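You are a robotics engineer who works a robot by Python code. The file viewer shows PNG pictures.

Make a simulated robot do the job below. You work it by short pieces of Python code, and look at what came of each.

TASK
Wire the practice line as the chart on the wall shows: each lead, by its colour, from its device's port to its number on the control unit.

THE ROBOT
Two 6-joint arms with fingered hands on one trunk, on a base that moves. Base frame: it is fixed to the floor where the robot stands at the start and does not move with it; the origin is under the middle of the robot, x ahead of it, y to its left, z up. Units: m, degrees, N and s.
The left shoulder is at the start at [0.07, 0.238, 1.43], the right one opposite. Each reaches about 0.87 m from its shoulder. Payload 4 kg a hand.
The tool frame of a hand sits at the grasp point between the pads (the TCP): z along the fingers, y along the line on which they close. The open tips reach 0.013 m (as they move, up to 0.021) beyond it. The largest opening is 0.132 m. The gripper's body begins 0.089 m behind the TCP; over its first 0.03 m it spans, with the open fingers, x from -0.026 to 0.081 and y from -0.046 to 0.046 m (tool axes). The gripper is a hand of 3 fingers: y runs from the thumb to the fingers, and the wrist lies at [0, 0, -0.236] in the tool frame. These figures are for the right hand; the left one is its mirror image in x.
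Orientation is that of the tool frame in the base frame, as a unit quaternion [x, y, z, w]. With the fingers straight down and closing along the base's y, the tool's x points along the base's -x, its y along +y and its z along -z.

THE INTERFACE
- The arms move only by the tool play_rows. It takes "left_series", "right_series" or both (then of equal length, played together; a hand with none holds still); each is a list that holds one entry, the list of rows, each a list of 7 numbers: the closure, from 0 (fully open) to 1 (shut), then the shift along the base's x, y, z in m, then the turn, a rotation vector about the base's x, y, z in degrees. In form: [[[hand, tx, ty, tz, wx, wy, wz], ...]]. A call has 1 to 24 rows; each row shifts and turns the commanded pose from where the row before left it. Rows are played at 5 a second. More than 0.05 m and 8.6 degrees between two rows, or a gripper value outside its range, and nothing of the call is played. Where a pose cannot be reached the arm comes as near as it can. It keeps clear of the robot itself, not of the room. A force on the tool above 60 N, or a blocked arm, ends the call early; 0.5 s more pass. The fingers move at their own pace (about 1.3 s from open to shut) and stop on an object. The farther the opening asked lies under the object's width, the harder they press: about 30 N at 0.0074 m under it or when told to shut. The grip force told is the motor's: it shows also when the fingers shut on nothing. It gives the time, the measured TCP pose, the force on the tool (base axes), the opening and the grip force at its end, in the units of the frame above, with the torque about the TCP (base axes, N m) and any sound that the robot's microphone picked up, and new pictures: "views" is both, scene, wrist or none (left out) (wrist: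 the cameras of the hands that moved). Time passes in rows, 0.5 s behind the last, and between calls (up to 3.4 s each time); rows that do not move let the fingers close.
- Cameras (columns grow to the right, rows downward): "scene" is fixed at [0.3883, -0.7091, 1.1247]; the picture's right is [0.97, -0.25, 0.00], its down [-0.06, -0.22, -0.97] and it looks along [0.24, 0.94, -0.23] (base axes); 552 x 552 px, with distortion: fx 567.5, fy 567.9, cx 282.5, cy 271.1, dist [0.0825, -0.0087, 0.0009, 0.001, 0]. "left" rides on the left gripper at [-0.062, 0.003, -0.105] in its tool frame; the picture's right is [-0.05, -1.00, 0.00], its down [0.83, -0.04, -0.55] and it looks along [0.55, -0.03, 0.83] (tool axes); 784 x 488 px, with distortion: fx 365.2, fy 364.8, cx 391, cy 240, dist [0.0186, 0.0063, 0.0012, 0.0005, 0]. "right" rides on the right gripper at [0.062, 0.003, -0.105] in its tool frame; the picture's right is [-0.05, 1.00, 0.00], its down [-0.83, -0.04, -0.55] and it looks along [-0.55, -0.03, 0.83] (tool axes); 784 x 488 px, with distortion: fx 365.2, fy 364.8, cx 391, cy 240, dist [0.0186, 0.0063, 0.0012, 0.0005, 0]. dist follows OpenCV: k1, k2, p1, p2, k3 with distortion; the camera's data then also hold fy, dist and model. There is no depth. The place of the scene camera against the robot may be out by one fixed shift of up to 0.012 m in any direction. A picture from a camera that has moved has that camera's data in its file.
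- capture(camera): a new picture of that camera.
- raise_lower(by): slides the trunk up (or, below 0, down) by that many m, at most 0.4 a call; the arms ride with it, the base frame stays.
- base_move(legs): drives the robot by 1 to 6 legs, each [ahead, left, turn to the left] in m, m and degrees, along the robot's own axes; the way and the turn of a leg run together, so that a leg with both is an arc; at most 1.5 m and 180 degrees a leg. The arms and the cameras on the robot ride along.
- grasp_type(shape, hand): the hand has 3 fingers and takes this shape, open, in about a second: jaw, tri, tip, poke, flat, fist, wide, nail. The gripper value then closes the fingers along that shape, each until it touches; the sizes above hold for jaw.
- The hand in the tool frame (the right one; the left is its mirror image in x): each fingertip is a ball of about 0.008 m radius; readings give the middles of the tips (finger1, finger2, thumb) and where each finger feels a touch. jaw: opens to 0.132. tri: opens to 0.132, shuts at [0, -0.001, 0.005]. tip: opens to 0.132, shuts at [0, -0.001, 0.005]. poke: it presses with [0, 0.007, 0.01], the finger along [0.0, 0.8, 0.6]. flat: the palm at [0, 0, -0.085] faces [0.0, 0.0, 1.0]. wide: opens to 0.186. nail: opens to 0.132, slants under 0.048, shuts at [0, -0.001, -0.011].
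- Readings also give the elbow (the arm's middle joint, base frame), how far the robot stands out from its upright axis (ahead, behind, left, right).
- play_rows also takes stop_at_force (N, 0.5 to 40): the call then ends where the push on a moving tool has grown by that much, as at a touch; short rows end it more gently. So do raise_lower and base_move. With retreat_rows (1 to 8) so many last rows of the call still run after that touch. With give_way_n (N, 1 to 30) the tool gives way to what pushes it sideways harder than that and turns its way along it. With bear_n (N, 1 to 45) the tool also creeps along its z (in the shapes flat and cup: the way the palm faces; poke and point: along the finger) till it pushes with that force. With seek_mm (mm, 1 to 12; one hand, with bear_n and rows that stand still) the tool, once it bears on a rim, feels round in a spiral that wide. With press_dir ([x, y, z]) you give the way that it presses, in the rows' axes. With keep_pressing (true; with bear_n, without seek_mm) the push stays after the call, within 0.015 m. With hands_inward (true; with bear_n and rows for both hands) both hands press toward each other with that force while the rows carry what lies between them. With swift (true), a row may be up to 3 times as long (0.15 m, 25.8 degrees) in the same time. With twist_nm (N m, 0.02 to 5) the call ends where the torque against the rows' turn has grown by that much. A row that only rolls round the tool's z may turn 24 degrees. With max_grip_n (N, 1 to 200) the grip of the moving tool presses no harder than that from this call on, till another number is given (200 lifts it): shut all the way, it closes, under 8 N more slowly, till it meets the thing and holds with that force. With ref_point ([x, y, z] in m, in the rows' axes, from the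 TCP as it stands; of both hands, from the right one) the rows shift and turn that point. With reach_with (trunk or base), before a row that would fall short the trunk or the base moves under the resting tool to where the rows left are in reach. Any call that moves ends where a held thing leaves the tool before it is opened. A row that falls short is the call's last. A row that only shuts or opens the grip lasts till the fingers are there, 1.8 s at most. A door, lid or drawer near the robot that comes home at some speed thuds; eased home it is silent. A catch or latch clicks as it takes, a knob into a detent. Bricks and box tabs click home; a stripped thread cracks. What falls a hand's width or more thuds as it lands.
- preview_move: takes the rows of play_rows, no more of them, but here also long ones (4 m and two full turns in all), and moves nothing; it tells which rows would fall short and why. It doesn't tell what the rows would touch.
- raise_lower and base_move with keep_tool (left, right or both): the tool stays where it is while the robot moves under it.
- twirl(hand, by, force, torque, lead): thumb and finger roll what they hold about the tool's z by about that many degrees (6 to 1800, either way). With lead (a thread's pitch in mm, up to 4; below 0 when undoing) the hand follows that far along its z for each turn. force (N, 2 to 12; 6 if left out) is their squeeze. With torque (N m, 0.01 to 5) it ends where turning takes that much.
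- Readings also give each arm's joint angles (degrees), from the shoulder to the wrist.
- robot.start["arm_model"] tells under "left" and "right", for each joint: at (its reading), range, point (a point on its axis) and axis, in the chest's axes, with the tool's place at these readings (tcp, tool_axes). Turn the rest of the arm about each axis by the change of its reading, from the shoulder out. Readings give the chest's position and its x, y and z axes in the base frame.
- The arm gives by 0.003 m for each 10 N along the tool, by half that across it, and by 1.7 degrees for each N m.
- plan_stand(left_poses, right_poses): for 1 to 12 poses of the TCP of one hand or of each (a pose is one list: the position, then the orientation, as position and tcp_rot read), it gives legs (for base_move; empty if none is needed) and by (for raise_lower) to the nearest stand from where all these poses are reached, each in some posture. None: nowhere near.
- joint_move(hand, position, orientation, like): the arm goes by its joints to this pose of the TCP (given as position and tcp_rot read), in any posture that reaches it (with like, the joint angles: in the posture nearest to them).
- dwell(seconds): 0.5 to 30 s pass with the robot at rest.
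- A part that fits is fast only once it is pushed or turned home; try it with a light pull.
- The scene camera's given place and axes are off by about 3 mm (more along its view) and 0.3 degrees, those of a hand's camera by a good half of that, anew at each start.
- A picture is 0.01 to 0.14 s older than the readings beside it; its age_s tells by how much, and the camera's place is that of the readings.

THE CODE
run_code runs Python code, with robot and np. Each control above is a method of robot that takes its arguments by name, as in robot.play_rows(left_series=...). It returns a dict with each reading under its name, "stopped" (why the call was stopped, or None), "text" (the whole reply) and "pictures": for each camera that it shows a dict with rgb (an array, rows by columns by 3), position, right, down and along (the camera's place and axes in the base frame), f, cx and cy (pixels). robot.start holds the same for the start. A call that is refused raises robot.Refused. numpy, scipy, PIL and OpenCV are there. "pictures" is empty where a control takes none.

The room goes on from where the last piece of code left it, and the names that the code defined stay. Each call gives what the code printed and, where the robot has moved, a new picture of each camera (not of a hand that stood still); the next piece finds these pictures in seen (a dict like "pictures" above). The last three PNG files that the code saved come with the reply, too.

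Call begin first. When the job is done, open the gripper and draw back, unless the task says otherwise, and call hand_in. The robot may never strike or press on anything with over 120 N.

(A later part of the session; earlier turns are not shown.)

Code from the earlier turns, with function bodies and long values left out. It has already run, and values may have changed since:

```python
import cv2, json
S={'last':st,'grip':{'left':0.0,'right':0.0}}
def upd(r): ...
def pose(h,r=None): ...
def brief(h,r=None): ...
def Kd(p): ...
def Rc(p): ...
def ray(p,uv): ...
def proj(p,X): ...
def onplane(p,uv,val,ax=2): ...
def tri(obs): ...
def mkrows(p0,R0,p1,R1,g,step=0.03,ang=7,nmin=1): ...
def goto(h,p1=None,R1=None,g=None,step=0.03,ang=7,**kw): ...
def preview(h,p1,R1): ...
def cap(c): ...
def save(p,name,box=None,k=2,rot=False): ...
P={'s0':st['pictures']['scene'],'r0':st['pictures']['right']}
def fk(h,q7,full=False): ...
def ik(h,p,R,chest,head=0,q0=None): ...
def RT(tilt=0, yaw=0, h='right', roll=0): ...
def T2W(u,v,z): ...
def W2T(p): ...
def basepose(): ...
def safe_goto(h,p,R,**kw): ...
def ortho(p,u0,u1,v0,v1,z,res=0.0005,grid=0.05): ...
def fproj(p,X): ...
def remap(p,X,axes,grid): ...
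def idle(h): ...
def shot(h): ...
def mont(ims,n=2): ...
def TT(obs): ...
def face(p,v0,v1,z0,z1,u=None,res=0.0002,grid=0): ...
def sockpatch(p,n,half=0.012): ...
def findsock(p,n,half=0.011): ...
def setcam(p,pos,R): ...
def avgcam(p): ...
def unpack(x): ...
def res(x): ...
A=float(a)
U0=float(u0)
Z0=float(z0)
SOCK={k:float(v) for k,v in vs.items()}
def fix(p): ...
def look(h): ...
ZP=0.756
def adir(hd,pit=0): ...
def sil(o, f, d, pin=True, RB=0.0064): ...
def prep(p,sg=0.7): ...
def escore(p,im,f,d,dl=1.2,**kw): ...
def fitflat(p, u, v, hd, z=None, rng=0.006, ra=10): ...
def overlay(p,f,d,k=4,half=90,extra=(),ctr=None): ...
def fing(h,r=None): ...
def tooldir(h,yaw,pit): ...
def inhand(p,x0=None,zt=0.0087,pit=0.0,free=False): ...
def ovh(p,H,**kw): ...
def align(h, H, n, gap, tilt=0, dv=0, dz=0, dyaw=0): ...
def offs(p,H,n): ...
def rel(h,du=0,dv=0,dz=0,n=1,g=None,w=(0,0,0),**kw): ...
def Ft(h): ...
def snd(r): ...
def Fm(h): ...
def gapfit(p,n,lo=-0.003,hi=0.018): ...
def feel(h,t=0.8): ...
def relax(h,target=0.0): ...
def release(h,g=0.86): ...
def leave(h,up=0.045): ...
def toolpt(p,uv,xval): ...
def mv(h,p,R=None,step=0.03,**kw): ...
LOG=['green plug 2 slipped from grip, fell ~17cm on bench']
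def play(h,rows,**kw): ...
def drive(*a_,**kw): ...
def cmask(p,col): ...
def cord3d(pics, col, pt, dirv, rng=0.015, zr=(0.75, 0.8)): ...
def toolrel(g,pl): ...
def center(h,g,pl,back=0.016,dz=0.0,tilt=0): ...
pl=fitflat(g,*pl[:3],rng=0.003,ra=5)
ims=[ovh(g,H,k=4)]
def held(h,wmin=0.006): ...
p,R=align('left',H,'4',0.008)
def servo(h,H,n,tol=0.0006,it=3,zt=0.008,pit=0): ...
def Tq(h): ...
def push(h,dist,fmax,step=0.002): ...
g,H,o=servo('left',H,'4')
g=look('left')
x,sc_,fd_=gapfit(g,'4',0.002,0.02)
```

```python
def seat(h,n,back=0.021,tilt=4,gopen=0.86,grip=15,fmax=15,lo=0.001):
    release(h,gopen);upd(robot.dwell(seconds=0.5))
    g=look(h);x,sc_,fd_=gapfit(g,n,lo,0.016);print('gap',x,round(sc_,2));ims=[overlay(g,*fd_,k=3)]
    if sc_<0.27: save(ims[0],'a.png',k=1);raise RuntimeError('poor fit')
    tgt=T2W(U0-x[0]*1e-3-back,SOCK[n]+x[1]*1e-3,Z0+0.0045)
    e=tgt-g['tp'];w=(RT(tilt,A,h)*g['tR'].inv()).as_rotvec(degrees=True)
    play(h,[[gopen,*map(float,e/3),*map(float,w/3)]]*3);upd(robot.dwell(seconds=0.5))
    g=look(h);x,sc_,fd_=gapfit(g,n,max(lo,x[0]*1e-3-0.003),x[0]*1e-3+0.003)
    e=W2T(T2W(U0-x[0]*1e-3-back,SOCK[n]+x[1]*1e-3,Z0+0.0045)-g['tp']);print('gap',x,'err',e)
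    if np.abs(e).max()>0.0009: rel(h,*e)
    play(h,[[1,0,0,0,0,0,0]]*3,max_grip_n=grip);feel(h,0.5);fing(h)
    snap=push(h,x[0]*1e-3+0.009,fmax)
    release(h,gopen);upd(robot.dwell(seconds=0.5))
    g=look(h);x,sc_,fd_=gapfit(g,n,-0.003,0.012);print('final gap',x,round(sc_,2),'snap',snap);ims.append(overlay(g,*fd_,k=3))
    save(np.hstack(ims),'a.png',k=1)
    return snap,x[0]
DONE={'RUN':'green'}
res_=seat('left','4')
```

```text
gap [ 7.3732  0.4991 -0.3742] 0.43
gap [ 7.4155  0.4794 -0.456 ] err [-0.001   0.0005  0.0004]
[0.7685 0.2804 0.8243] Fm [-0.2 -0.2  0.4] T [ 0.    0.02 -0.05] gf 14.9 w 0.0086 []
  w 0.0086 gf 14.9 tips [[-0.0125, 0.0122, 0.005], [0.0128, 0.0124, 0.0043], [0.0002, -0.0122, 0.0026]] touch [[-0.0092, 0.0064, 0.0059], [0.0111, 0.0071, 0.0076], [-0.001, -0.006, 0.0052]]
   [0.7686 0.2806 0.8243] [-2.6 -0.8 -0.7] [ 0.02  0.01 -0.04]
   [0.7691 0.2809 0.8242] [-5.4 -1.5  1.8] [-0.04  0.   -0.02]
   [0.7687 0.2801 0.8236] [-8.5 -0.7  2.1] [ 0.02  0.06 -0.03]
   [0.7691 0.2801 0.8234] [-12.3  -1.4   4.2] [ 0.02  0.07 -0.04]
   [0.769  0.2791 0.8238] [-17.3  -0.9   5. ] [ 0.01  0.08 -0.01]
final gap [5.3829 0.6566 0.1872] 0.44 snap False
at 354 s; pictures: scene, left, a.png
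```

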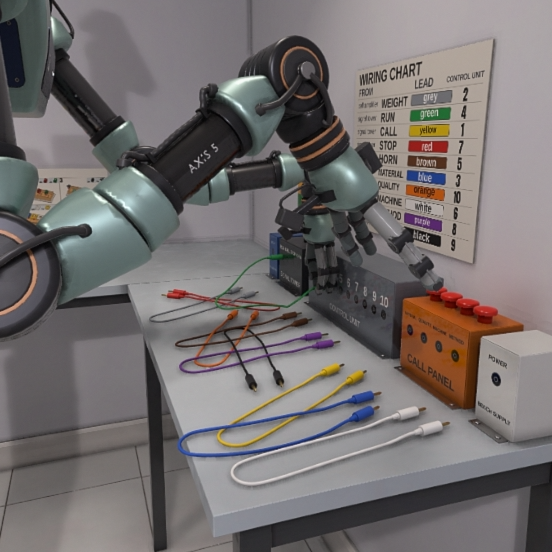

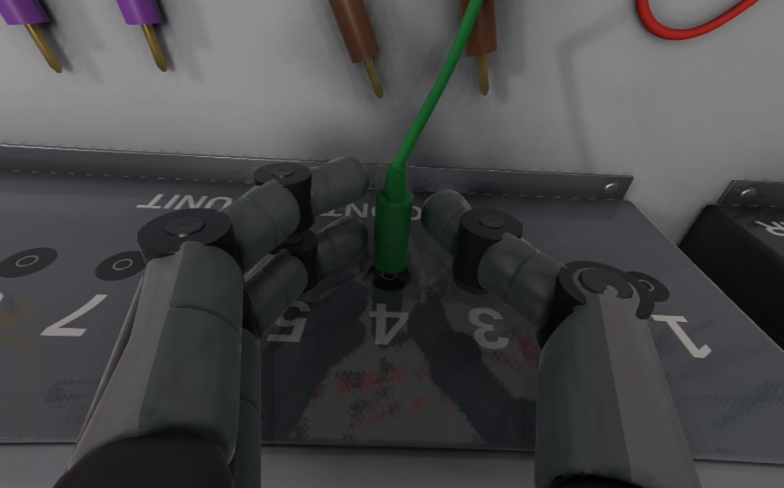

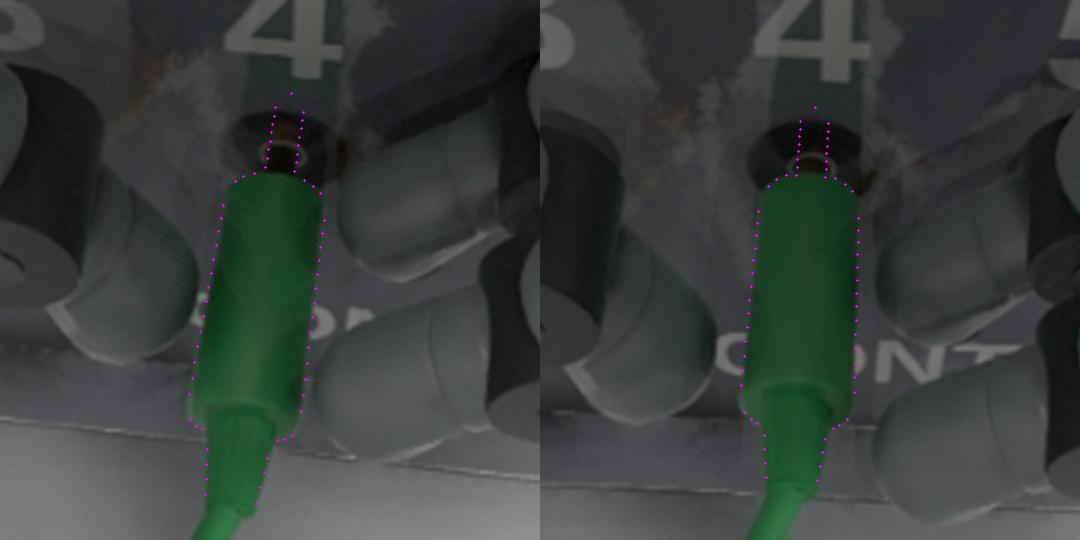

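```python
def push(h,dist,fmax,step=0.0015,k=0.0004,umax=None,verbose=True):
    snap=False;f=np.zeros(3);done=0;log=[];after=0
    for i in range(int(np.ceil(dist/step))+8):
        side=np.hypot(f[1],f[2]);du=step if side<1.5 else 0.0003
        d=T2W(du,np.clip(k*f[1],-0.001,0.001) if abs(f[1])>0.4 else 0,np.clip(k*f[2],-0.001,0.001) if abs(f[2])>0.4 else 0)
        g_=S['grip'][h]
        r=play(h,[[g_,*map(float,d),0,0,0]]+[[g_,0,0,0,0,0,0]]*3);done+=du
        f=Fm(h);u=W2T(pose(h)[0])[0];log.append('%.1f:%.1f,%.1f,%.1f'%(u*1e3,*f))
        if snap: after+=1
        snap|=(r.get('heard')=='snap')
        if f[0]<-fmax or done>=dist or (umax and u>umax) or (snap and (f[0]<-11 or after>=3)):break
    if verbose: print('  ',' | '.join(log),'T',Tq(h))
    return snap
res_=seat('left','4')
```

```text
gap [5.4215 0.7052 0.1505] 0.44
gap [6.5984 1.0478 0.1798] err [-0.0003  0.0001 -0.0001]
[0.7686 0.2807 0.8235] Fm [ 0.1 -0.5  0.2] T [0.04 0.01 0.02] gf 14.9 w 0.0095 []
  w 0.0095 gf 14.9 tips [[-0.0116, 0.0121, 0.0048], [0.0121, 0.0128, 0.0043], [-0.0002, -0.0113, 0.0038]] touch [[-0.0094, 0.0072, 0.0053], [0.0105, 0.0066, 0.0061], [0.0002, -0.0063, 0.0029]]
HEARD snap
   768.8:-2.4,-0.8,0.4 | 769.1:-4.7,-0.9,0.0 | 770.0:-6.7,-0.6,0.3 | 770.5:-7.9,0.1,-0.0 | 772.7:-10.2,0.4,0.2 | 773.3:-12.0,0.4,0.5 | 776.0:-9.0,0.8,0.9 | 777.3:-9.6,-0.5,-0.0 | 777.4:-12.4,1.2,0.9 T [-0.01  0.04 -0.01]
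final gap [-1.0735  0.4545  0.6992] 0.42 snap True
at 372 s; pictures: scene, left, a.png
```

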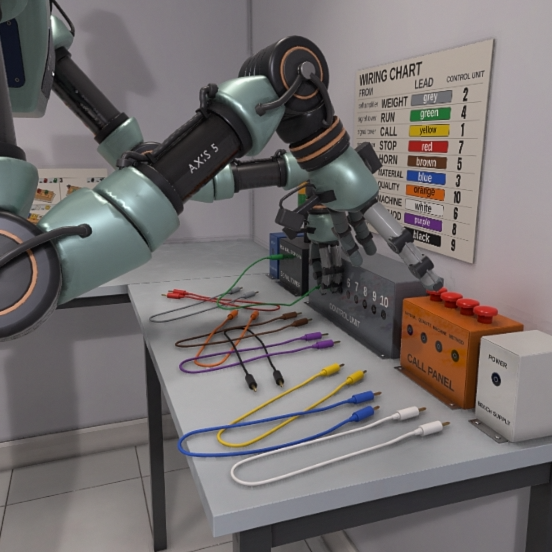

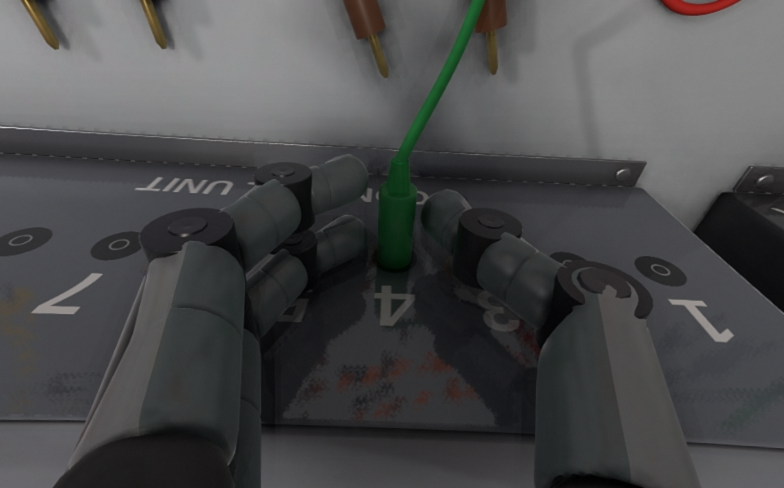

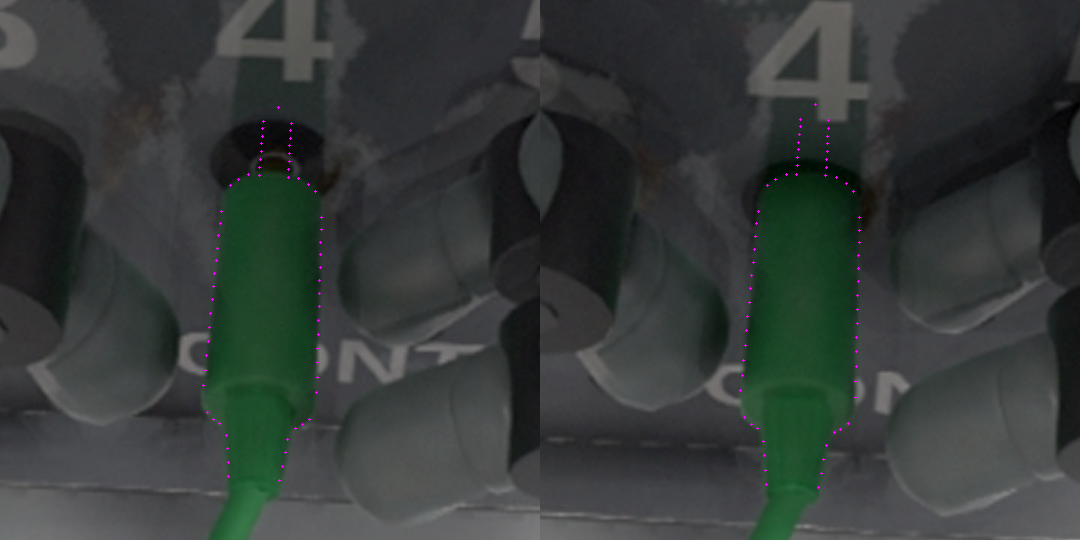

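```python
DONE['4']='green'
leave('left')
FM={}
for h,polys in {'left':[[(25,488),(28,245),(92,165),(140,138),(203,145),(218,215),(205,330),(248,488)],[(542,488),(582,330),(574,196),(642,190),(685,232),(728,318),(733,488)]],
                'right':[[(50,488),(54,308),(102,216),(148,186),(212,190),(209,340),(248,488)],[(551,488),(590,340),(571,208),(591,136),(652,136),(704,161),(776,243),(769,488)]]}.items():
    m=np.ones((488,784),np.uint8)
    for pl_ in polys: cv2.fillPoly(m,[np.array(pl_,np.int32)],0)
    m[:2]=0;m[-2:]=0;m[:,:2]=0;m[:,-2:]=0
    FM[h]=m.astype(np.float32)
def composite(pics,u0=0.40,u1=0.81,v0=-0.26,v1=0.74,res=0.0006,z=0.754,grid=0.05):
    us=np.arange(u1,u0,-res);vs=np.arange(v1,v0,-res);V,U=np.meshgrid(vs,us)
    c,s=np.cos(np.radians(A)),np.sin(np.radians(A));X=np.stack([c*U-s*V,s*U+c*V,np.full_like(U,z)],-1)
    out=np.zeros(U.shape+(3,),np.uint8);best=np.full(U.shape,1e9)
    for p in pics:
        mx,my=fproj(p,X);mx=mx.astype(np.float32);my=my.astype(np.float32)
        ok=cv2.remap(FM[p['h']],mx,my,cv2.INTER_NEAREST)>0.5
        ok&=((X-np.array(p['position']))@Rc(p)[:,2])>0.02
        pos=W2T(np.array(p['position']));cost=np.where(ok,np.abs(V-pos[1]),1e9)
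        im=cv2.remap(p['rgb'],mx,my,cv2.INTER_CUBIC)
        if p['h']=='left': im=np.clip(im*1.3,0,255).astype(np.uint8)
        sel=cost<best;out[sel]=im[sel];best[sel]=cost[sel]
    for ax,vals in ((0,us),(1,vs)):
        for g_ in np.arange(np.ceil(vals.min()/grid),np.floor(vals.max()/grid)+1)*grid:
            i=int(np.argmin(abs(vals-g_)))
            if ax==0: out[i,::6]=(0,255,255);cv2.putText(out,'%.2f'%g_,(2,i-2),0,0.4,(255,255,0),1)
            else: out[::6,i]=(0,255,255);cv2.putText(out,'%.2f'%g_,(i+2,12),0,0.4,(255,255,0),1)
    return out
def chestT(): return W2T(np.array(S['last']['chest position']))
def trunk(z):
    dz=z-S['last']['chest position'][2]
    if abs(dz)>0.01:
        r=upd(robot.raise_lower(by=float(dz)))
        if r['stopped']: raise RuntimeError(r['stopped'])
def toidle(h):
    p,R=idle(h);mv(h,p,R,g=0.0)
mv('left',T2W(0.70,0.33,0.90),RT(10,A,'left'))
toidle('left')
def overview(vs=(0.15,0.33),back=True):
    trunk(1.43);drive(u=0.08,v=vs[0])
    c=chestT()
    for h,sg in(('left',1),('right',-1)): mv(h,T2W(0.49,c[1]+sg*0.245,0.98),RT(3,A,h),g=0.0)
    pics=[]
    for i,v in enumerate(vs):
        if i: drive(u=0.08,v=v)
        upd(robot.dwell(seconds=0.5));pics+=[look('left'),look('right')]
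    for h in('left','right'): toidle(h)
    return pics
OV=overview();save(composite(OV),'a.png',k=1)
```

```text
base (array([0.0755, 0.1476]), 5.7) None chest z 1.4293
base (array([0.0809, 0.3364]), 5.6) None chest z 1.4291
at 390 s; pictures: scene, right, left, a.png
```

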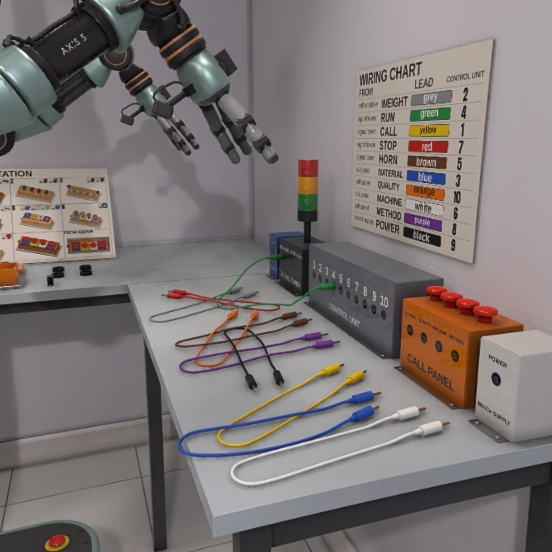

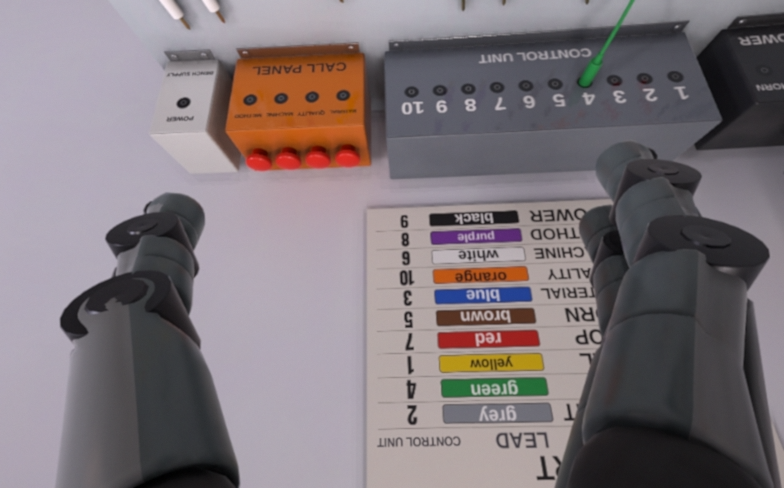

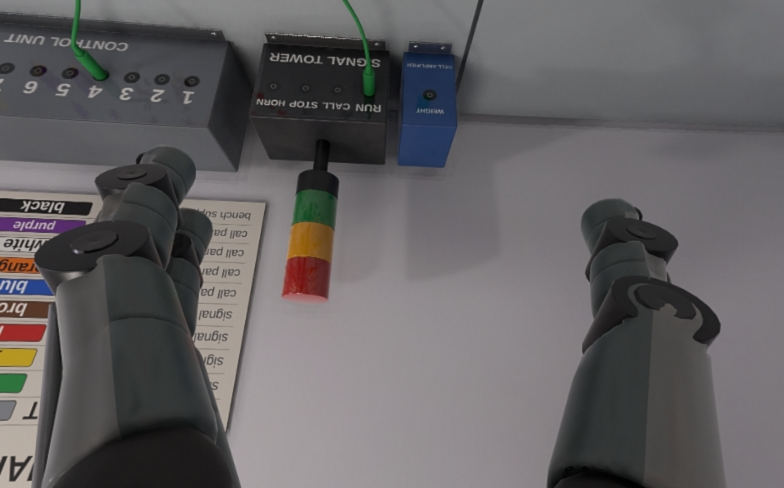

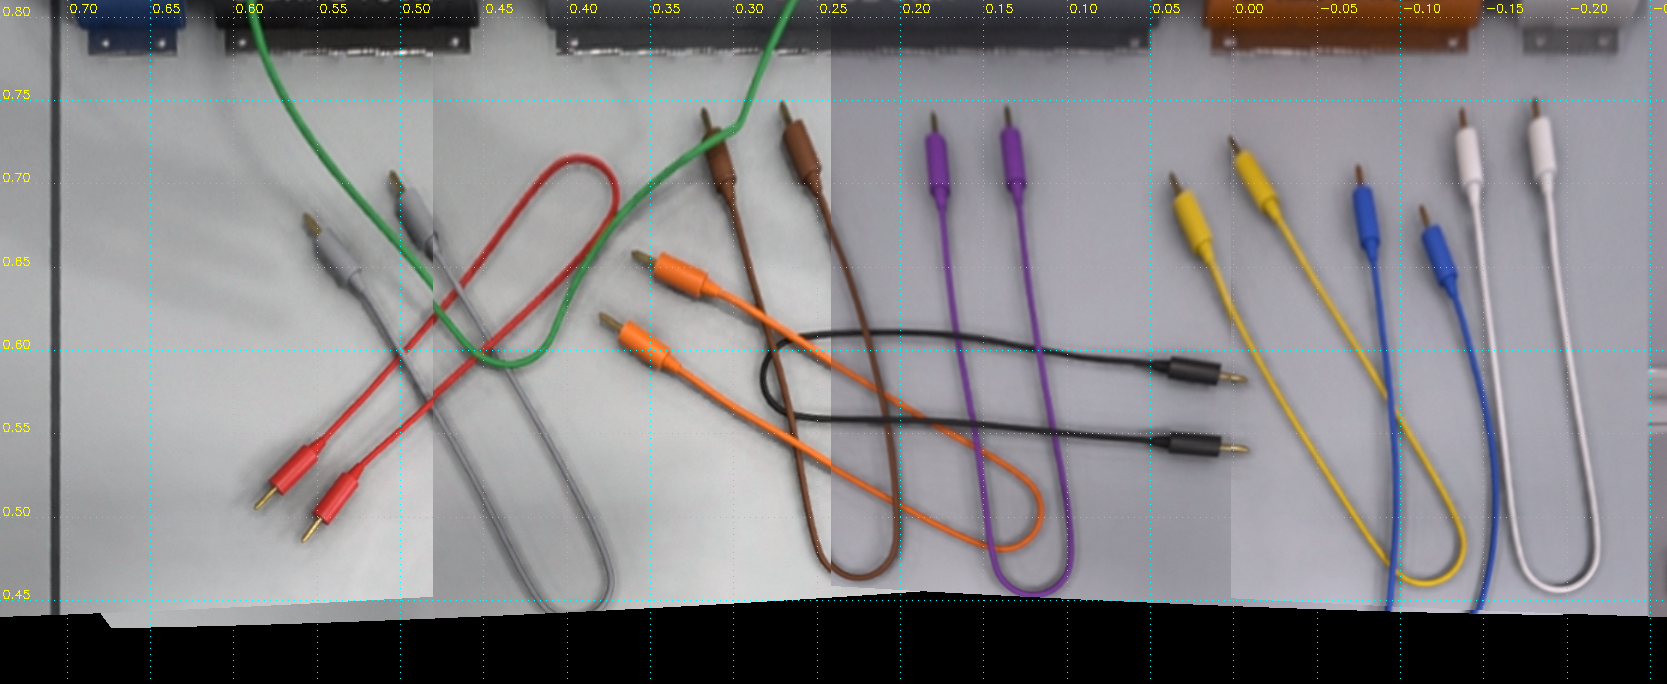

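```python
a1=ortho(P['r1'],0.50,0.66,0.08,0.34,0.753,res=0.0003,grid=0)
a2=ortho(OV[0],0.44,0.66,0.15,0.40,0.753,res=0.00028,grid=0.05)
a3=ortho(OV[3],0.44,0.66,0.05,0.31,0.753,res=0.00028,grid=0.05)
a2=np.clip(a2*1.4,0,255).astype(np.uint8)
save(np.hstack([a2,a3]),'a.png',k=1);save(P['r1'],'b.png',box=(490,0,784,170),k=5,rot=True)
```

```text
at 390 s; pictures: a.png, b.png
```

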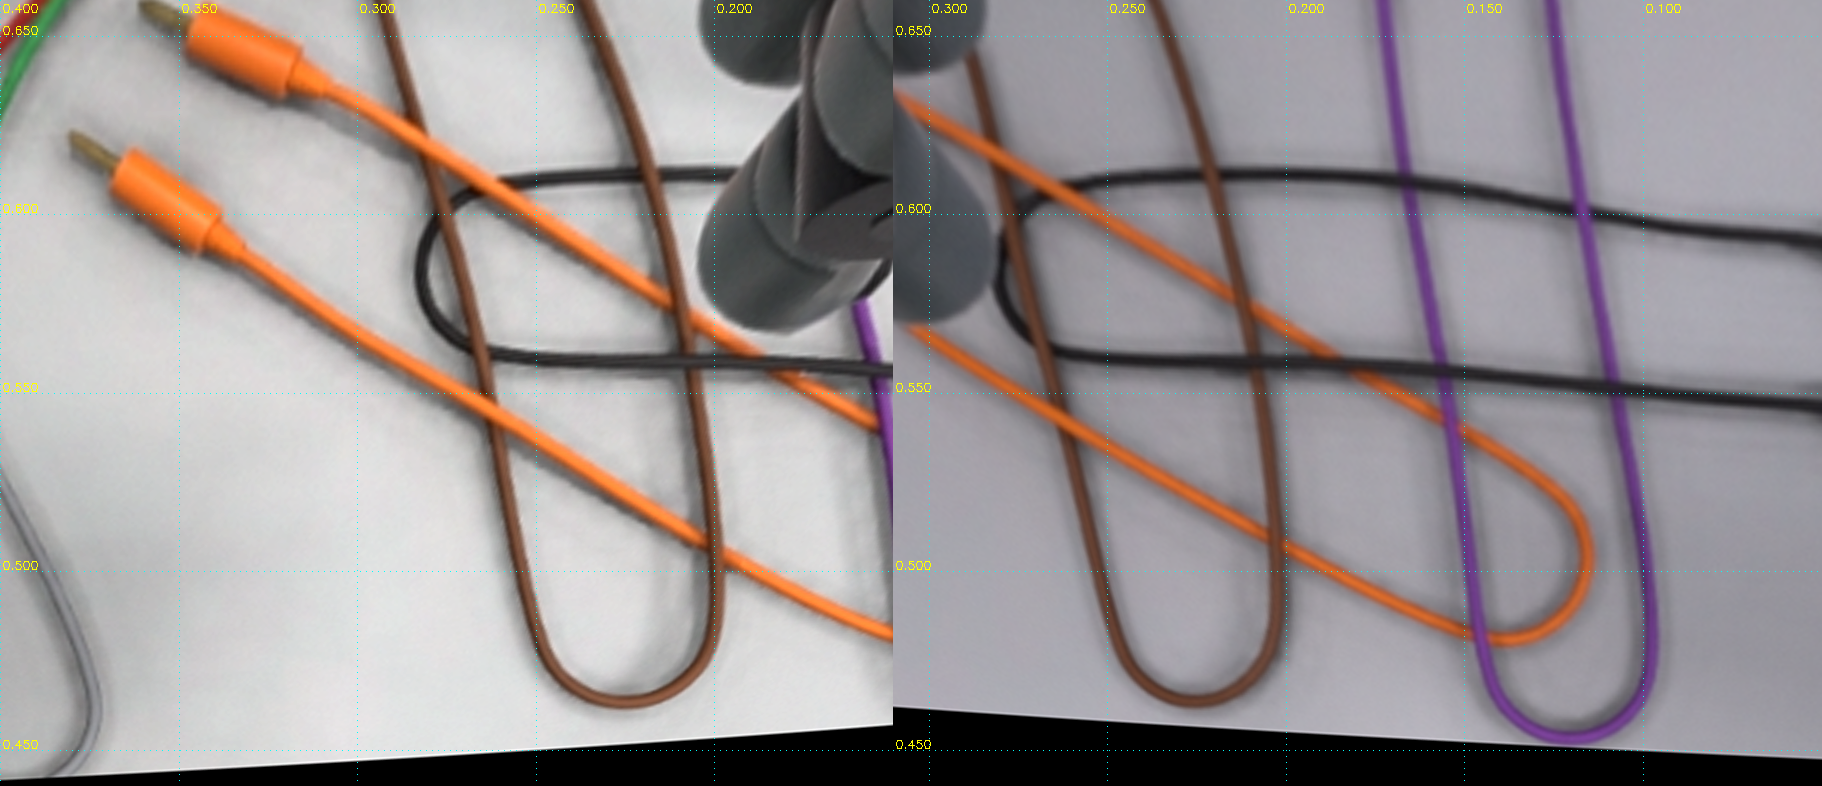

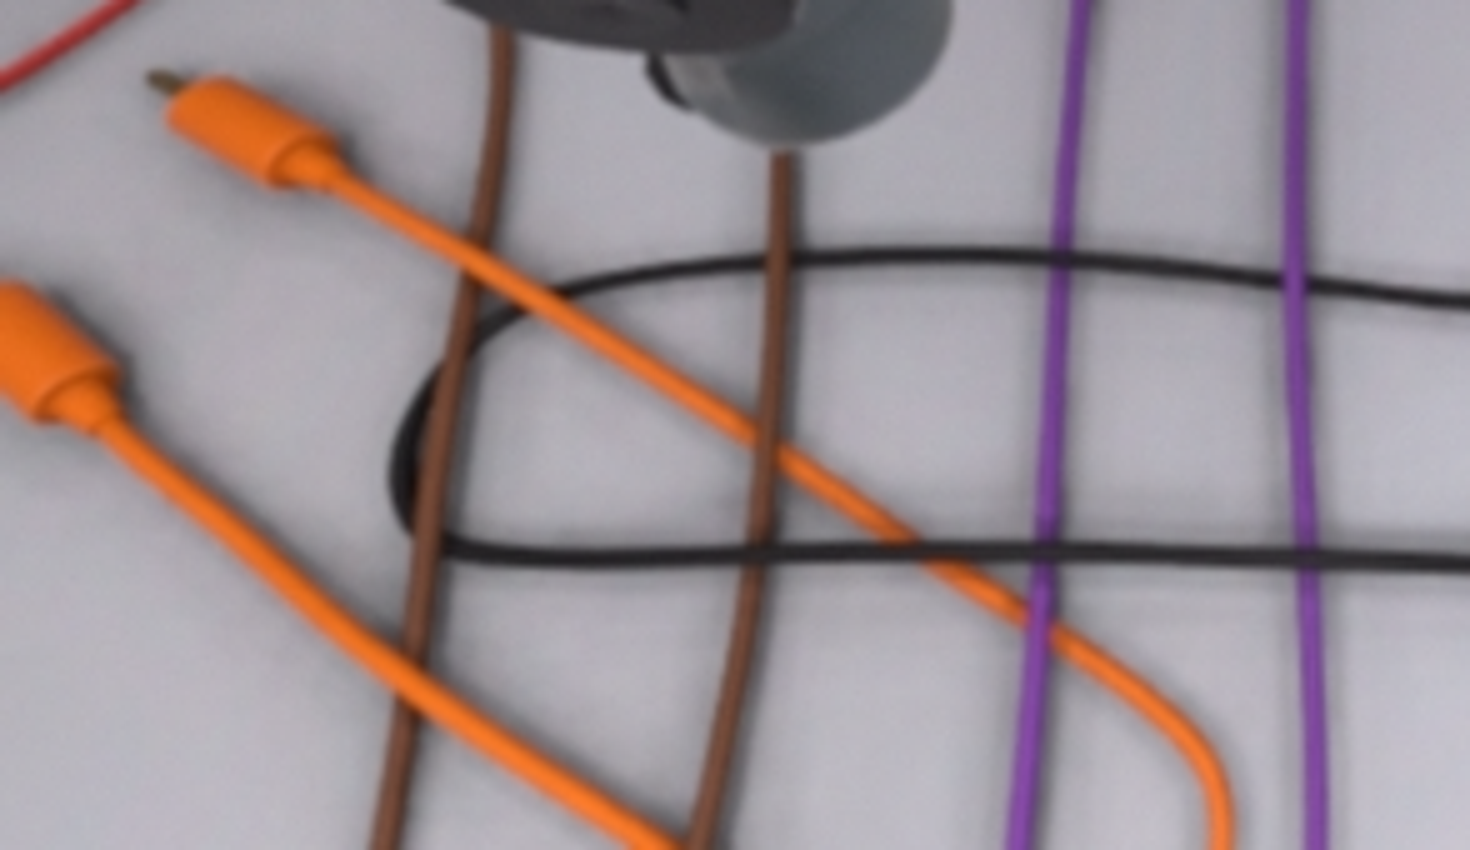

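```python
def hover(h,u,v,hd,z=0.83,g=0.5,rng=0.008,ra=15,show=True,back=0.012):
    d=adir(hd);mv(h,T2W(u,v,z)-back*d,RT(0,A+hd,h),g=g);upd(robot.dwell(seconds=0.7))
    gp=look(h);pl=fitflat(gp,u,v,hd,rng=rng,ra=ra);print('plug',np.round(pl,4))
    if show:
        d=adir(pl[2]);save(overlay(gp,T2W(pl[0],pl[1],ZP)+0.015*d,d,k=3,half=110),'a.png',k=1)
    return gp,pl
drive(u=0.17,v=0.22);trunk(1.32)
mv('left',T2W(0.67,0.49,0.88),RT(3,A+15,'left'))
g,pl=hover('left',0.678,0.492,28)
for u,v in ((0.72,0.55),(0.70,0.535),(0.68,0.52),(0.66,0.50),(0.64,0.485)):
    print(cord3d([g,OV[0],OV[2]],'green',(u,v),42,rng=0.025,zr=(0.75,0.82)))
```

```text
base (array([0.1743, 0.215 ]), 5.8) None chest z 1.4302
plug [ 0.6783  0.4912 31.5338  0.2964]
(array([0.7034, 0.5684, 0.8043]), 0.001216167810828168, 0.0016703293088488225)
(array([0.6838, 0.553 , 0.7954]), 0.7030766373487519, 0.001357698636750766)
(array([0.6674, 0.534 , 0.7886]), 0.7338223159632538, 0.0013937258002466747)
(array([0.6494, 0.5117, 0.7813]), 0.7975637997137142, 0.0019082920064928577)
(array([0.6332, 0.4925, 0.7753]), 0.7808967049493025, 0.0018514221673955023)
at 398 s; pictures: scene, right, left, a.png
```

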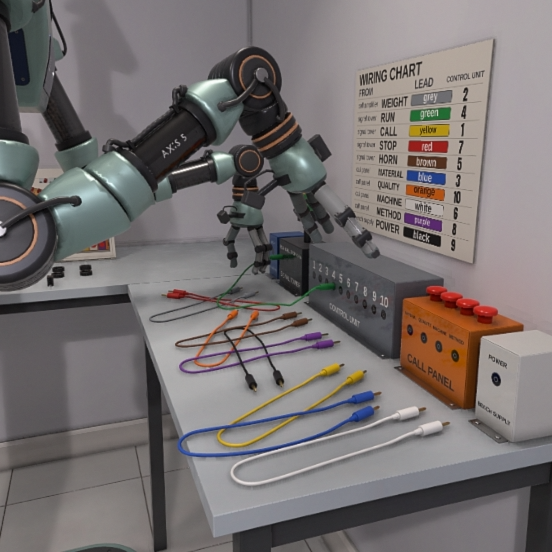

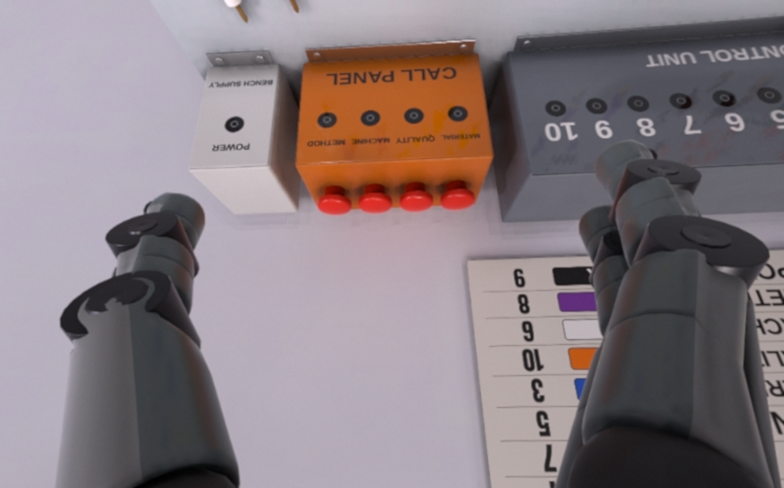

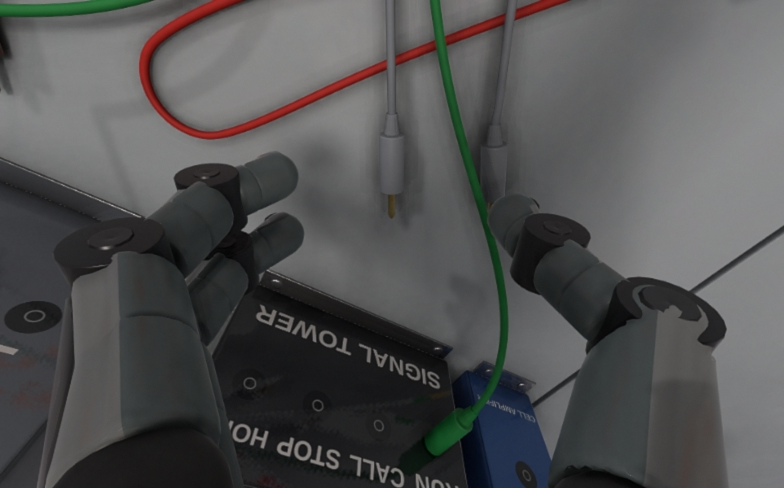

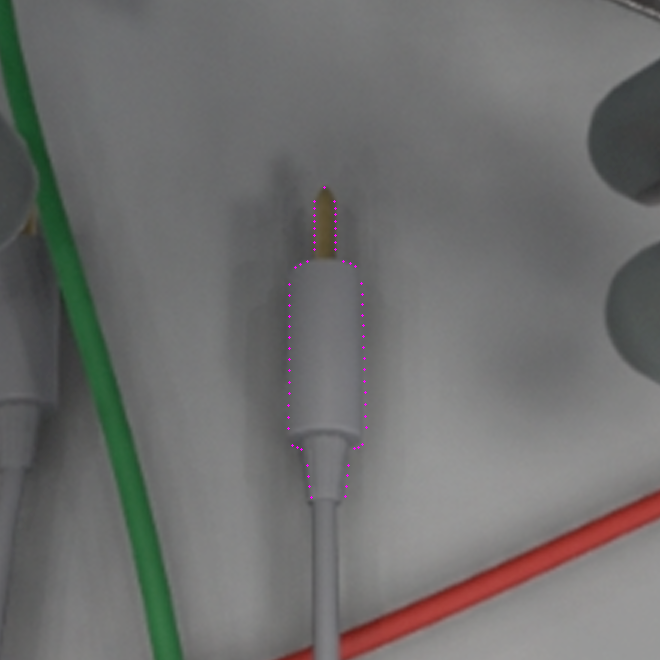

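```python
def pick(h,pl,back=0.018,g0=0.82,grip=15,tilt=0,press=0.002,zmid=0.788,lift=0.012):
    d=adir(pl[2]);R=RT(tilt,A+pl[2],h);P0=T2W(pl[0],pl[1],0)+(0.015-back)*d
    play(h,[[g0,0,0,0,0,0,0]]*2)
    mv(h,P0+[0,0,zmid],R,step=0.008,stop_at_force=4);upd(robot.dwell(seconds=0.5))
    if W2T(pose(h)[0])[2]>zmid+0.004: raise RuntimeError('blocked above')
    g=look(h);pl=fitflat(g,*pl[:3],rng=0.003,ra=5);print('mid',toolrel(g,pl),round(pl[3],2))
    center(h,g,pl,back,tilt=tilt)
    r=rel(h,dz=0.759-zmid,n=int((zmid-0.759)/0.0023),stop_at_force=3);upd(robot.dwell(seconds=0.5))
    g=look(h);pl=fitflat(g,*pl[:3],rng=0.003,ra=5);z=W2T(g['tp'])[2];print('down z %.4f'%z,toolrel(g,pl),Fm(h))
    if z>0.7668+tilt*0.0002:
        d=adir(pl[2]);save(overlay(g,T2W(pl[0],pl[1],ZP)+0.015*d,d,k=3,half=130),'a.png',k=1);fing(h);raise RuntimeError('stopped high')
    d=adir(pl[2]);e=T2W(pl[0],pl[1],0)+(0.015-back)*d-g['tp'];e[2]=0
    if np.linalg.norm(e)>0.0018: center(h,g,pl,back,dz=0.0,tilt=tilt)
    return close(h,grip,press,lift,back)
def close(h,grip=15,press=0.002,lift=0.012,back=0.018):
    rel(h,dz=-press,n=1);upd(robot.dwell(seconds=0.5))
    for i in range(2):
        if Fm(h)[2]<3.0: rel(h,dz=-0.001,n=1);upd(robot.dwell(seconds=0.5))
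    f0=Fm(h)
    play(h,[[1,0,0,0,0,0,0]]*3,max_grip_n=grip);upd(robot.dwell(seconds=0.5));zt=W2T(pose(h)[0])[2]-ZP;print('press',f0,Fm(h),'zt',round(zt,4))
    rel(h,dz=lift,n=max(3,int(lift/0.003)));upd(robot.dwell(seconds=0.6));fing(h)
    g=look(h);H=inhand(g,zt=0.008);print('inhand',H['x'],round(H['sc'],2));save(ovh(g,H,k=3),'a.png',k=1)
    return H
H=pick('left',pl)
```

```text
mid front 17.4 lat@tcp -0.5 z 32.8 yaw 0.7 0.35
touch stop stopped in row 12 
down z 0.7638 front 18.5 lat@tcp 0.7 z 7.7 yaw 0.1 [-0.1  0.1  0.2]
press [ 0.  -0.8  4.2] [-0.4  1.   4.2] zt 0.0082
  w 0.0045 gf 5.1 tips [[-0.0117, 0.0107, 0.0062], [0.012, 0.0114, 0.0061], [-0.0003, -0.013, 0.0039]] touch [[-0.0124, 0.0046, 0.0074], [0.0115, 0.0052, 0.0078], [0.0001, -0.0067, 0.0074]]
inhand [17.3316 -1.9119 -1.3961] 0.31
at 411 s; pictures: scene, left, a.png
```

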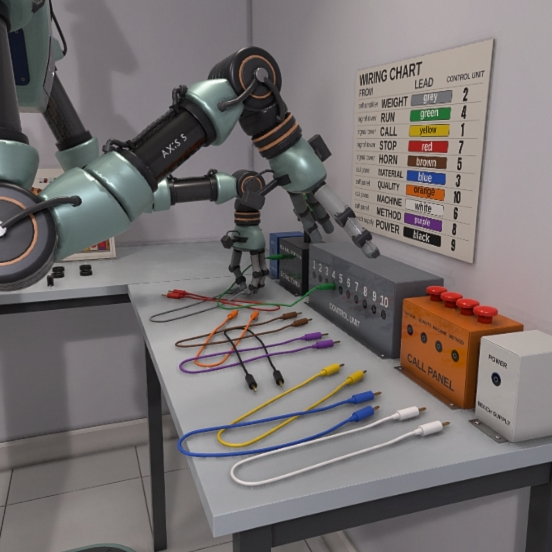

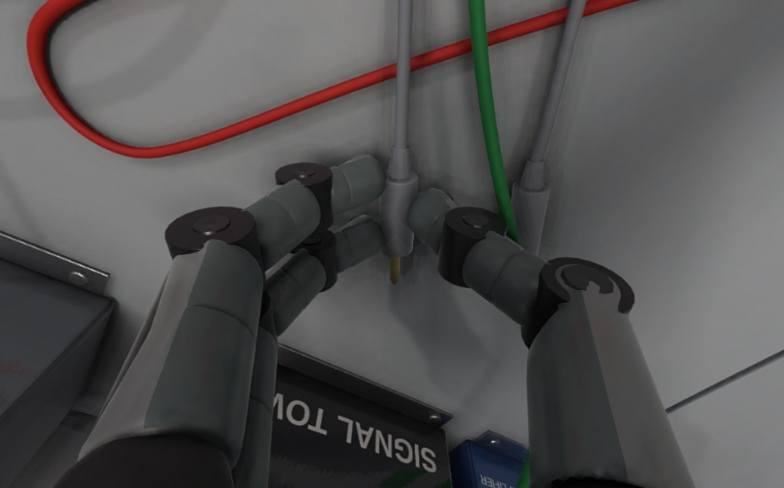

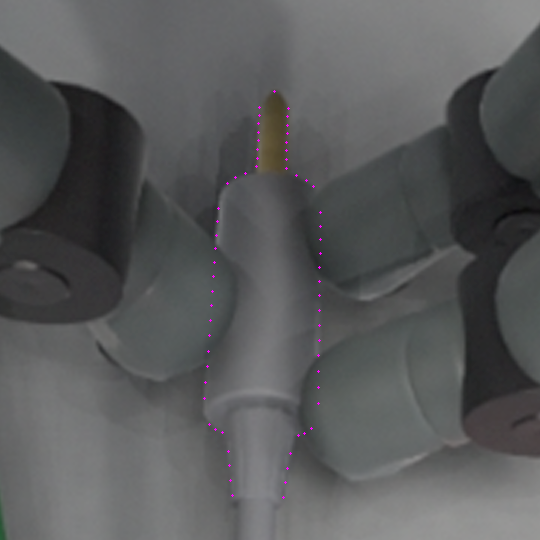

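```python
def setdown(h,g0=0.82):
    rel(h,dz=-0.018,n=8,stop_at_force=2.5);play(h,[[g0,0,0,0,0,0,0]]*2);upd(robot.dwell(seconds=0.5))
def pressto(h,F):
    for i in range(5):
        upd(robot.dwell(seconds=0.5));f=Fm(h)[2]
        if abs(f-F)<1.2:break
        rel(h,dz=float(np.clip((f-F)*0.0004,-0.003,0.003)),n=1)
    return f
def close(h,grip=15,F=8,lift=0.012,show=True):
    f0=pressto(h,F)
    play(h,[[1,0,0,0,0,0,0]]*3,max_grip_n=grip);upd(robot.dwell(seconds=0.5));zt=W2T(pose(h)[0])[2]-ZP;print('press',f0,Fm(h),'zt',round(zt,4));fing(h)
    rel(h,dz=lift,n=max(3,int(lift/0.003)));upd(robot.dwell(seconds=0.6));fing(h)
    g=look(h);H=inhand(g,zt=0.008);print('inhand',H['x'],round(H['sc'],2))
    if show: save(ovh(g,H,k=3),'a.png',k=1)
    return H
setdown('left');rel('left',dz=0.001)
g=look('left');pl=fitflat(g,*pl[:3],rng=0.003,ra=5);print(toolrel(g,pl));center('left',g,pl,0.017)
H=close('left',F=9)
```

```text
touch stop stopped in row 6 (
front 18.8 lat@tcp -1.5 z 10.3 yaw -1.0
press 8.1 [-1.8  1.8  8.2] zt 0.0074
  w 0.0079 gf 5.0 tips [[-0.012, 0.011, 0.0051], [0.012, 0.0101, 0.0055], [0.0, -0.014, 0.0037]] touch [[-0.0122, 0.0057, 0.0089], [0.0106, 0.005, 0.0092], [0.0004, -0.012, 0.0104]]
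  w 0.0066 gf 4.6 tips [[-0.012, 0.011, 0.0051], [0.0117, 0.0093, 0.0056], [0.0, -0.014, 0.0037]] touch [[-0.0117, 0.0057, 0.0078], [0.0108, 0.0055, 0.0071], [-0.0006, -0.0071, 0.0071]]
inhand [15.3647 -2.201  -1.214 ] 0.31
at 422 s; pictures: scene, a.png
```

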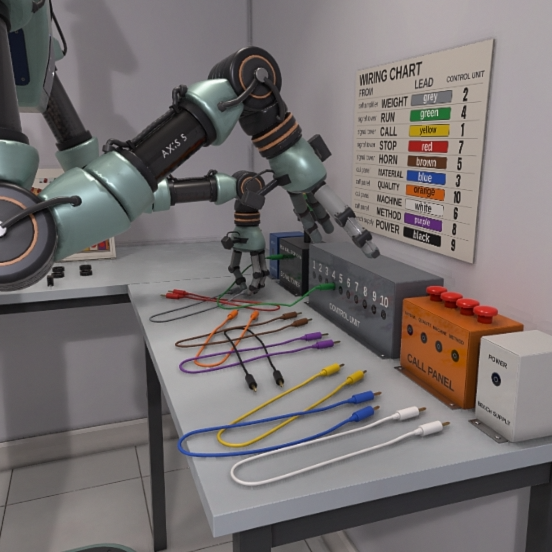

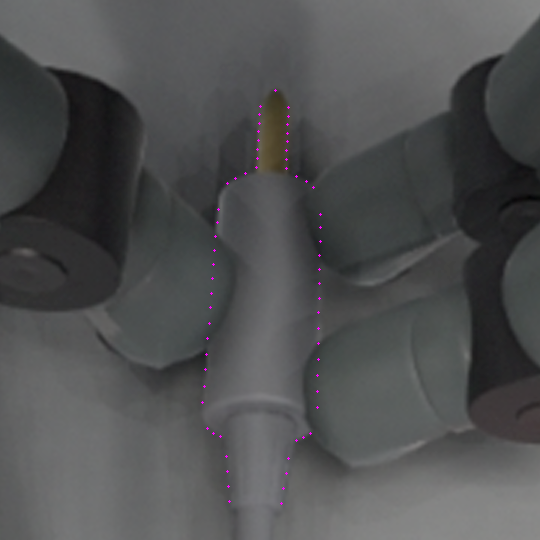

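```python
for i in range(4):
    upd(robot.dwell(seconds=12));fing('left')
    g=look('left');H=inhand(g,H['x'],zt=0.008);print(S['last']['time'],H['x'])
```

```text
w 0.0066 gf 5.1 tips [[-0.012, 0.011, 0.0051], [0.0117, 0.0093, 0.0056], [0.0, -0.014, 0.0037]] touch [[-0.0117, 0.005, 0.0077], [0.0109, 0.0049, 0.0077], [-0.0002, -0.0072, 0.0064]]
434.0 [15.3741 -2.2042 -1.2181]
  w 0.0066 gf 5.0 tips [[-0.012, 0.011, 0.0051], [0.0117, 0.0093, 0.0056], [0.0, -0.014, 0.0037]] touch [[-0.0122, 0.0053, 0.0078], [0.0106, 0.0051, 0.009], [0.0002, -0.008, 0.0077]]
446.0 [15.3726 -2.2009 -1.2116]
  w 0.0066 gf 4.8 tips [[-0.012, 0.011, 0.0051], [0.0117, 0.0093, 0.0056], [0.0, -0.014, 0.0037]] touch [[-0.0117, 0.0051, 0.0079], [0.0108, 0.0049, 0.0077], [0.0003, -0.0066, 0.0064]]
458.0 [15.3693 -2.2024 -1.2154]
  w 0.0066 gf 4.6 tips [[-0.012, 0.011, 0.0051], [0.0117, 0.0093, 0.0056], [0.0, -0.014, 0.0037]] touch [[-0.0114, 0.0048, 0.0074], [0.0112, 0.0056, 0.0075], [-0.0002, -0.007, 0.0066]]
470.0 [15.3716 -2.2028 -1.21  ]
at 470 s; pictures: scene
```

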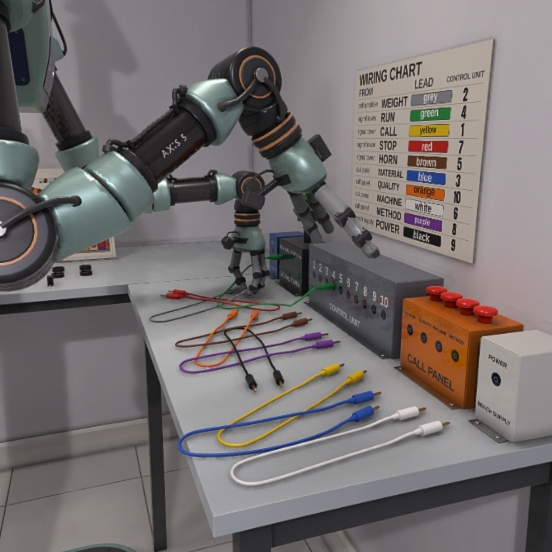

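```python
def held(h,wmin=0.0035):
    r=S['last']
    if r[h+'_gripper_width']<wmin or not r.get(h+'_touch'): fing(h);raise RuntimeError('grip doubtful')
def carry(h,u,v,z,hd=0,tilt=0,step=0.008,ang=4):
    mv(h,T2W(u,v,z),RT(tilt,A+hd,h),step=step,ang=ang,stop_at_force=3) if False else mv(h,T2W(u,v,z),RT(tilt,A+hd,h),step=step,ang=ang)
    held(h);print('  carry',Ft(h),S['last'][h+'_gripper_width'],end=';')
def preinsert(h,H,n,tilt=0,gap=0.008,zt=0.008):
    g=look(h);H=inhand(g,H['x'],zt=zt)
    p,R=align(h,H,n,gap,tilt=tilt);mv(h,p,R,step=0.008,ang=4)
    g,H,o=servo(h,H,n,zt=zt);print(H['x'],round(H['sc'],2),'free',inhand(g,H['x'],zt=zt,free=True)['x']);fing(h)
    save(ovh(g,H,extra=[T2W(U0,SOCK[n],Z0)],k=4,half=80,ctr=proj(g,g['tp']+g['tR'].apply(H['f']))),'a.png',k=1)
    return H,o
carry('left',0.70,0.485,0.81,hd=20)
carry('left',0.72,0.44,0.835,hd=0)
drive(u=0.178,v=0.125);held('left')
H,o=preinsert('left',H,'2')
```

```text
carry [ 0.2  0.8 -0.5] 0.0065;  carry [-0.8 -0.3  0.3] 0.0065;base (array([0.1733, 0.1312]), 5.7) None chest z 1.3197
  w 0.0001 gf 15.0 tips [[-0.0122, 0.0052, 0.0052], [0.0119, 0.0053, 0.0047], [0.0005, -0.0056, 0.0043]] touch None
Traceback (most recent call last):
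  File "code66", line 17, in <module>
    H,o=preinsert('left',H,'2')
        ~~~~~~~~~^^^^^^^^^^^^^^
  File "code66", line 11, in preinsert
    g,H,o=servo(h,H,n,zt=zt);print(H['x'],round(H['sc'],2),'free',inhand(g,H['x'],zt=zt,free=True)['x']);fing(h)
          ~~~~~^^^^^^^^^^^^^
  File "code57", line 4, in servo
    upd(robot.dwell(seconds=0.5));held(h)
                                  ~~~~^^^
  File "code66", line 4, in held
    if r[h+'_gripper_width']<wmin or not r.get(h+'_touch'): fing(h);raise RuntimeError('grip doubtful')
                                                                    ^^^^^^^^^^^^^^^^^^^^^^^^^^^^^^^^^^^
RuntimeError: grip doubtful
at 480 s; pictures: scene, right, left
```

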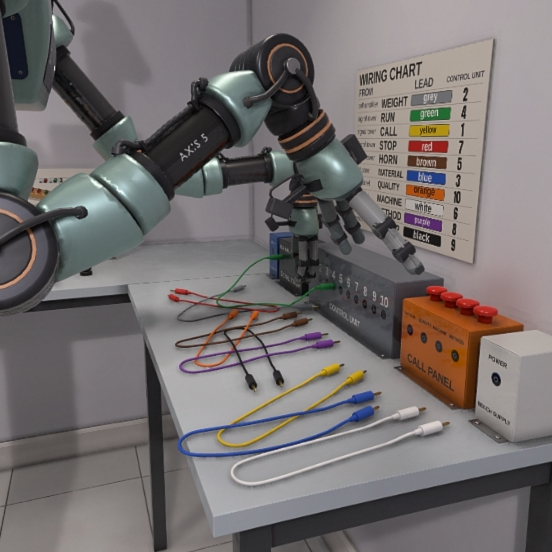

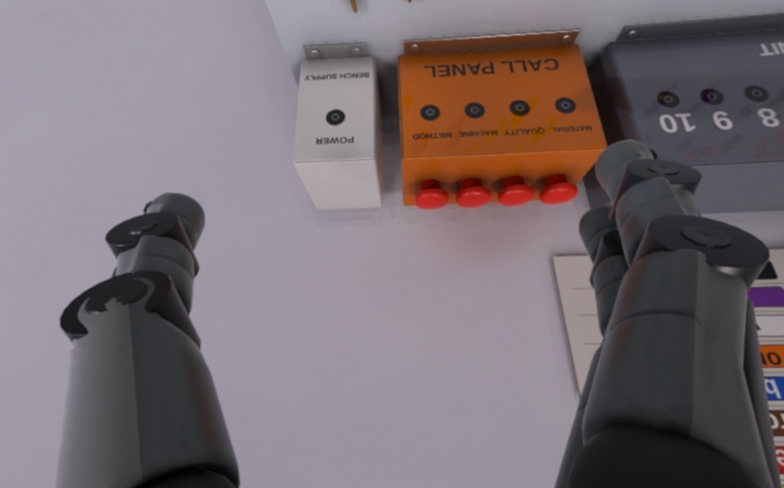

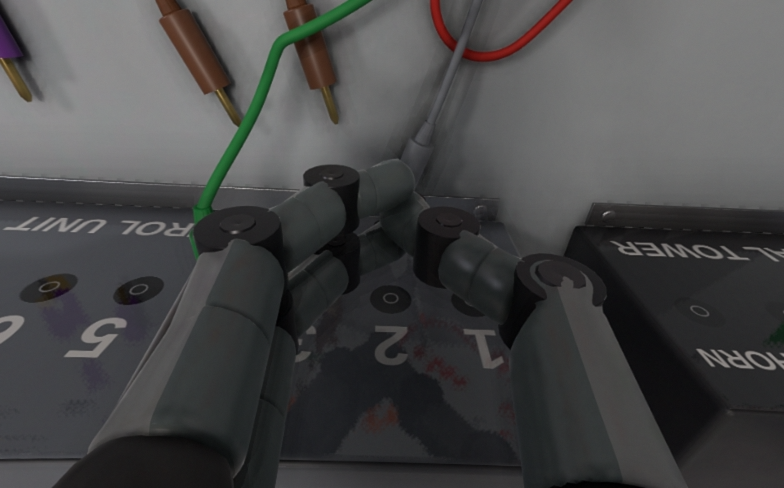

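```python
LOG.append('grey plug slipped from grip, fell ~6cm on bench')
mv('left',T2W(0.72,0.37,0.86),RT(0,A,'left'),g=0.6)
r=upd(robot.grasp_type(shape='nail',hand='left'));S['grip']['left']=0
out=[]
for gg in (0.8,0.9):
    play('left',[[gg,0,0,0,0,0,0]]*3);fing('left');g=look('left');out.append(g)
save(np.vstack([o_['rgb'][100:400] for o_ in out]),'a.png',k=2)
```

```text
w 0.0265 gf 0.1 tips [[-0.0121, 0.0207, -0.0107], [0.0123, 0.0204, -0.0118], [0.0007, -0.0217, -0.0114]] touch None
  w 0.0126 gf 0.1 tips [[-0.0123, 0.0142, -0.0109], [0.0124, 0.0144, -0.0116], [0.0001, -0.0152, -0.0115]] touch None
at 489 s; pictures: scene, left, a.png
```

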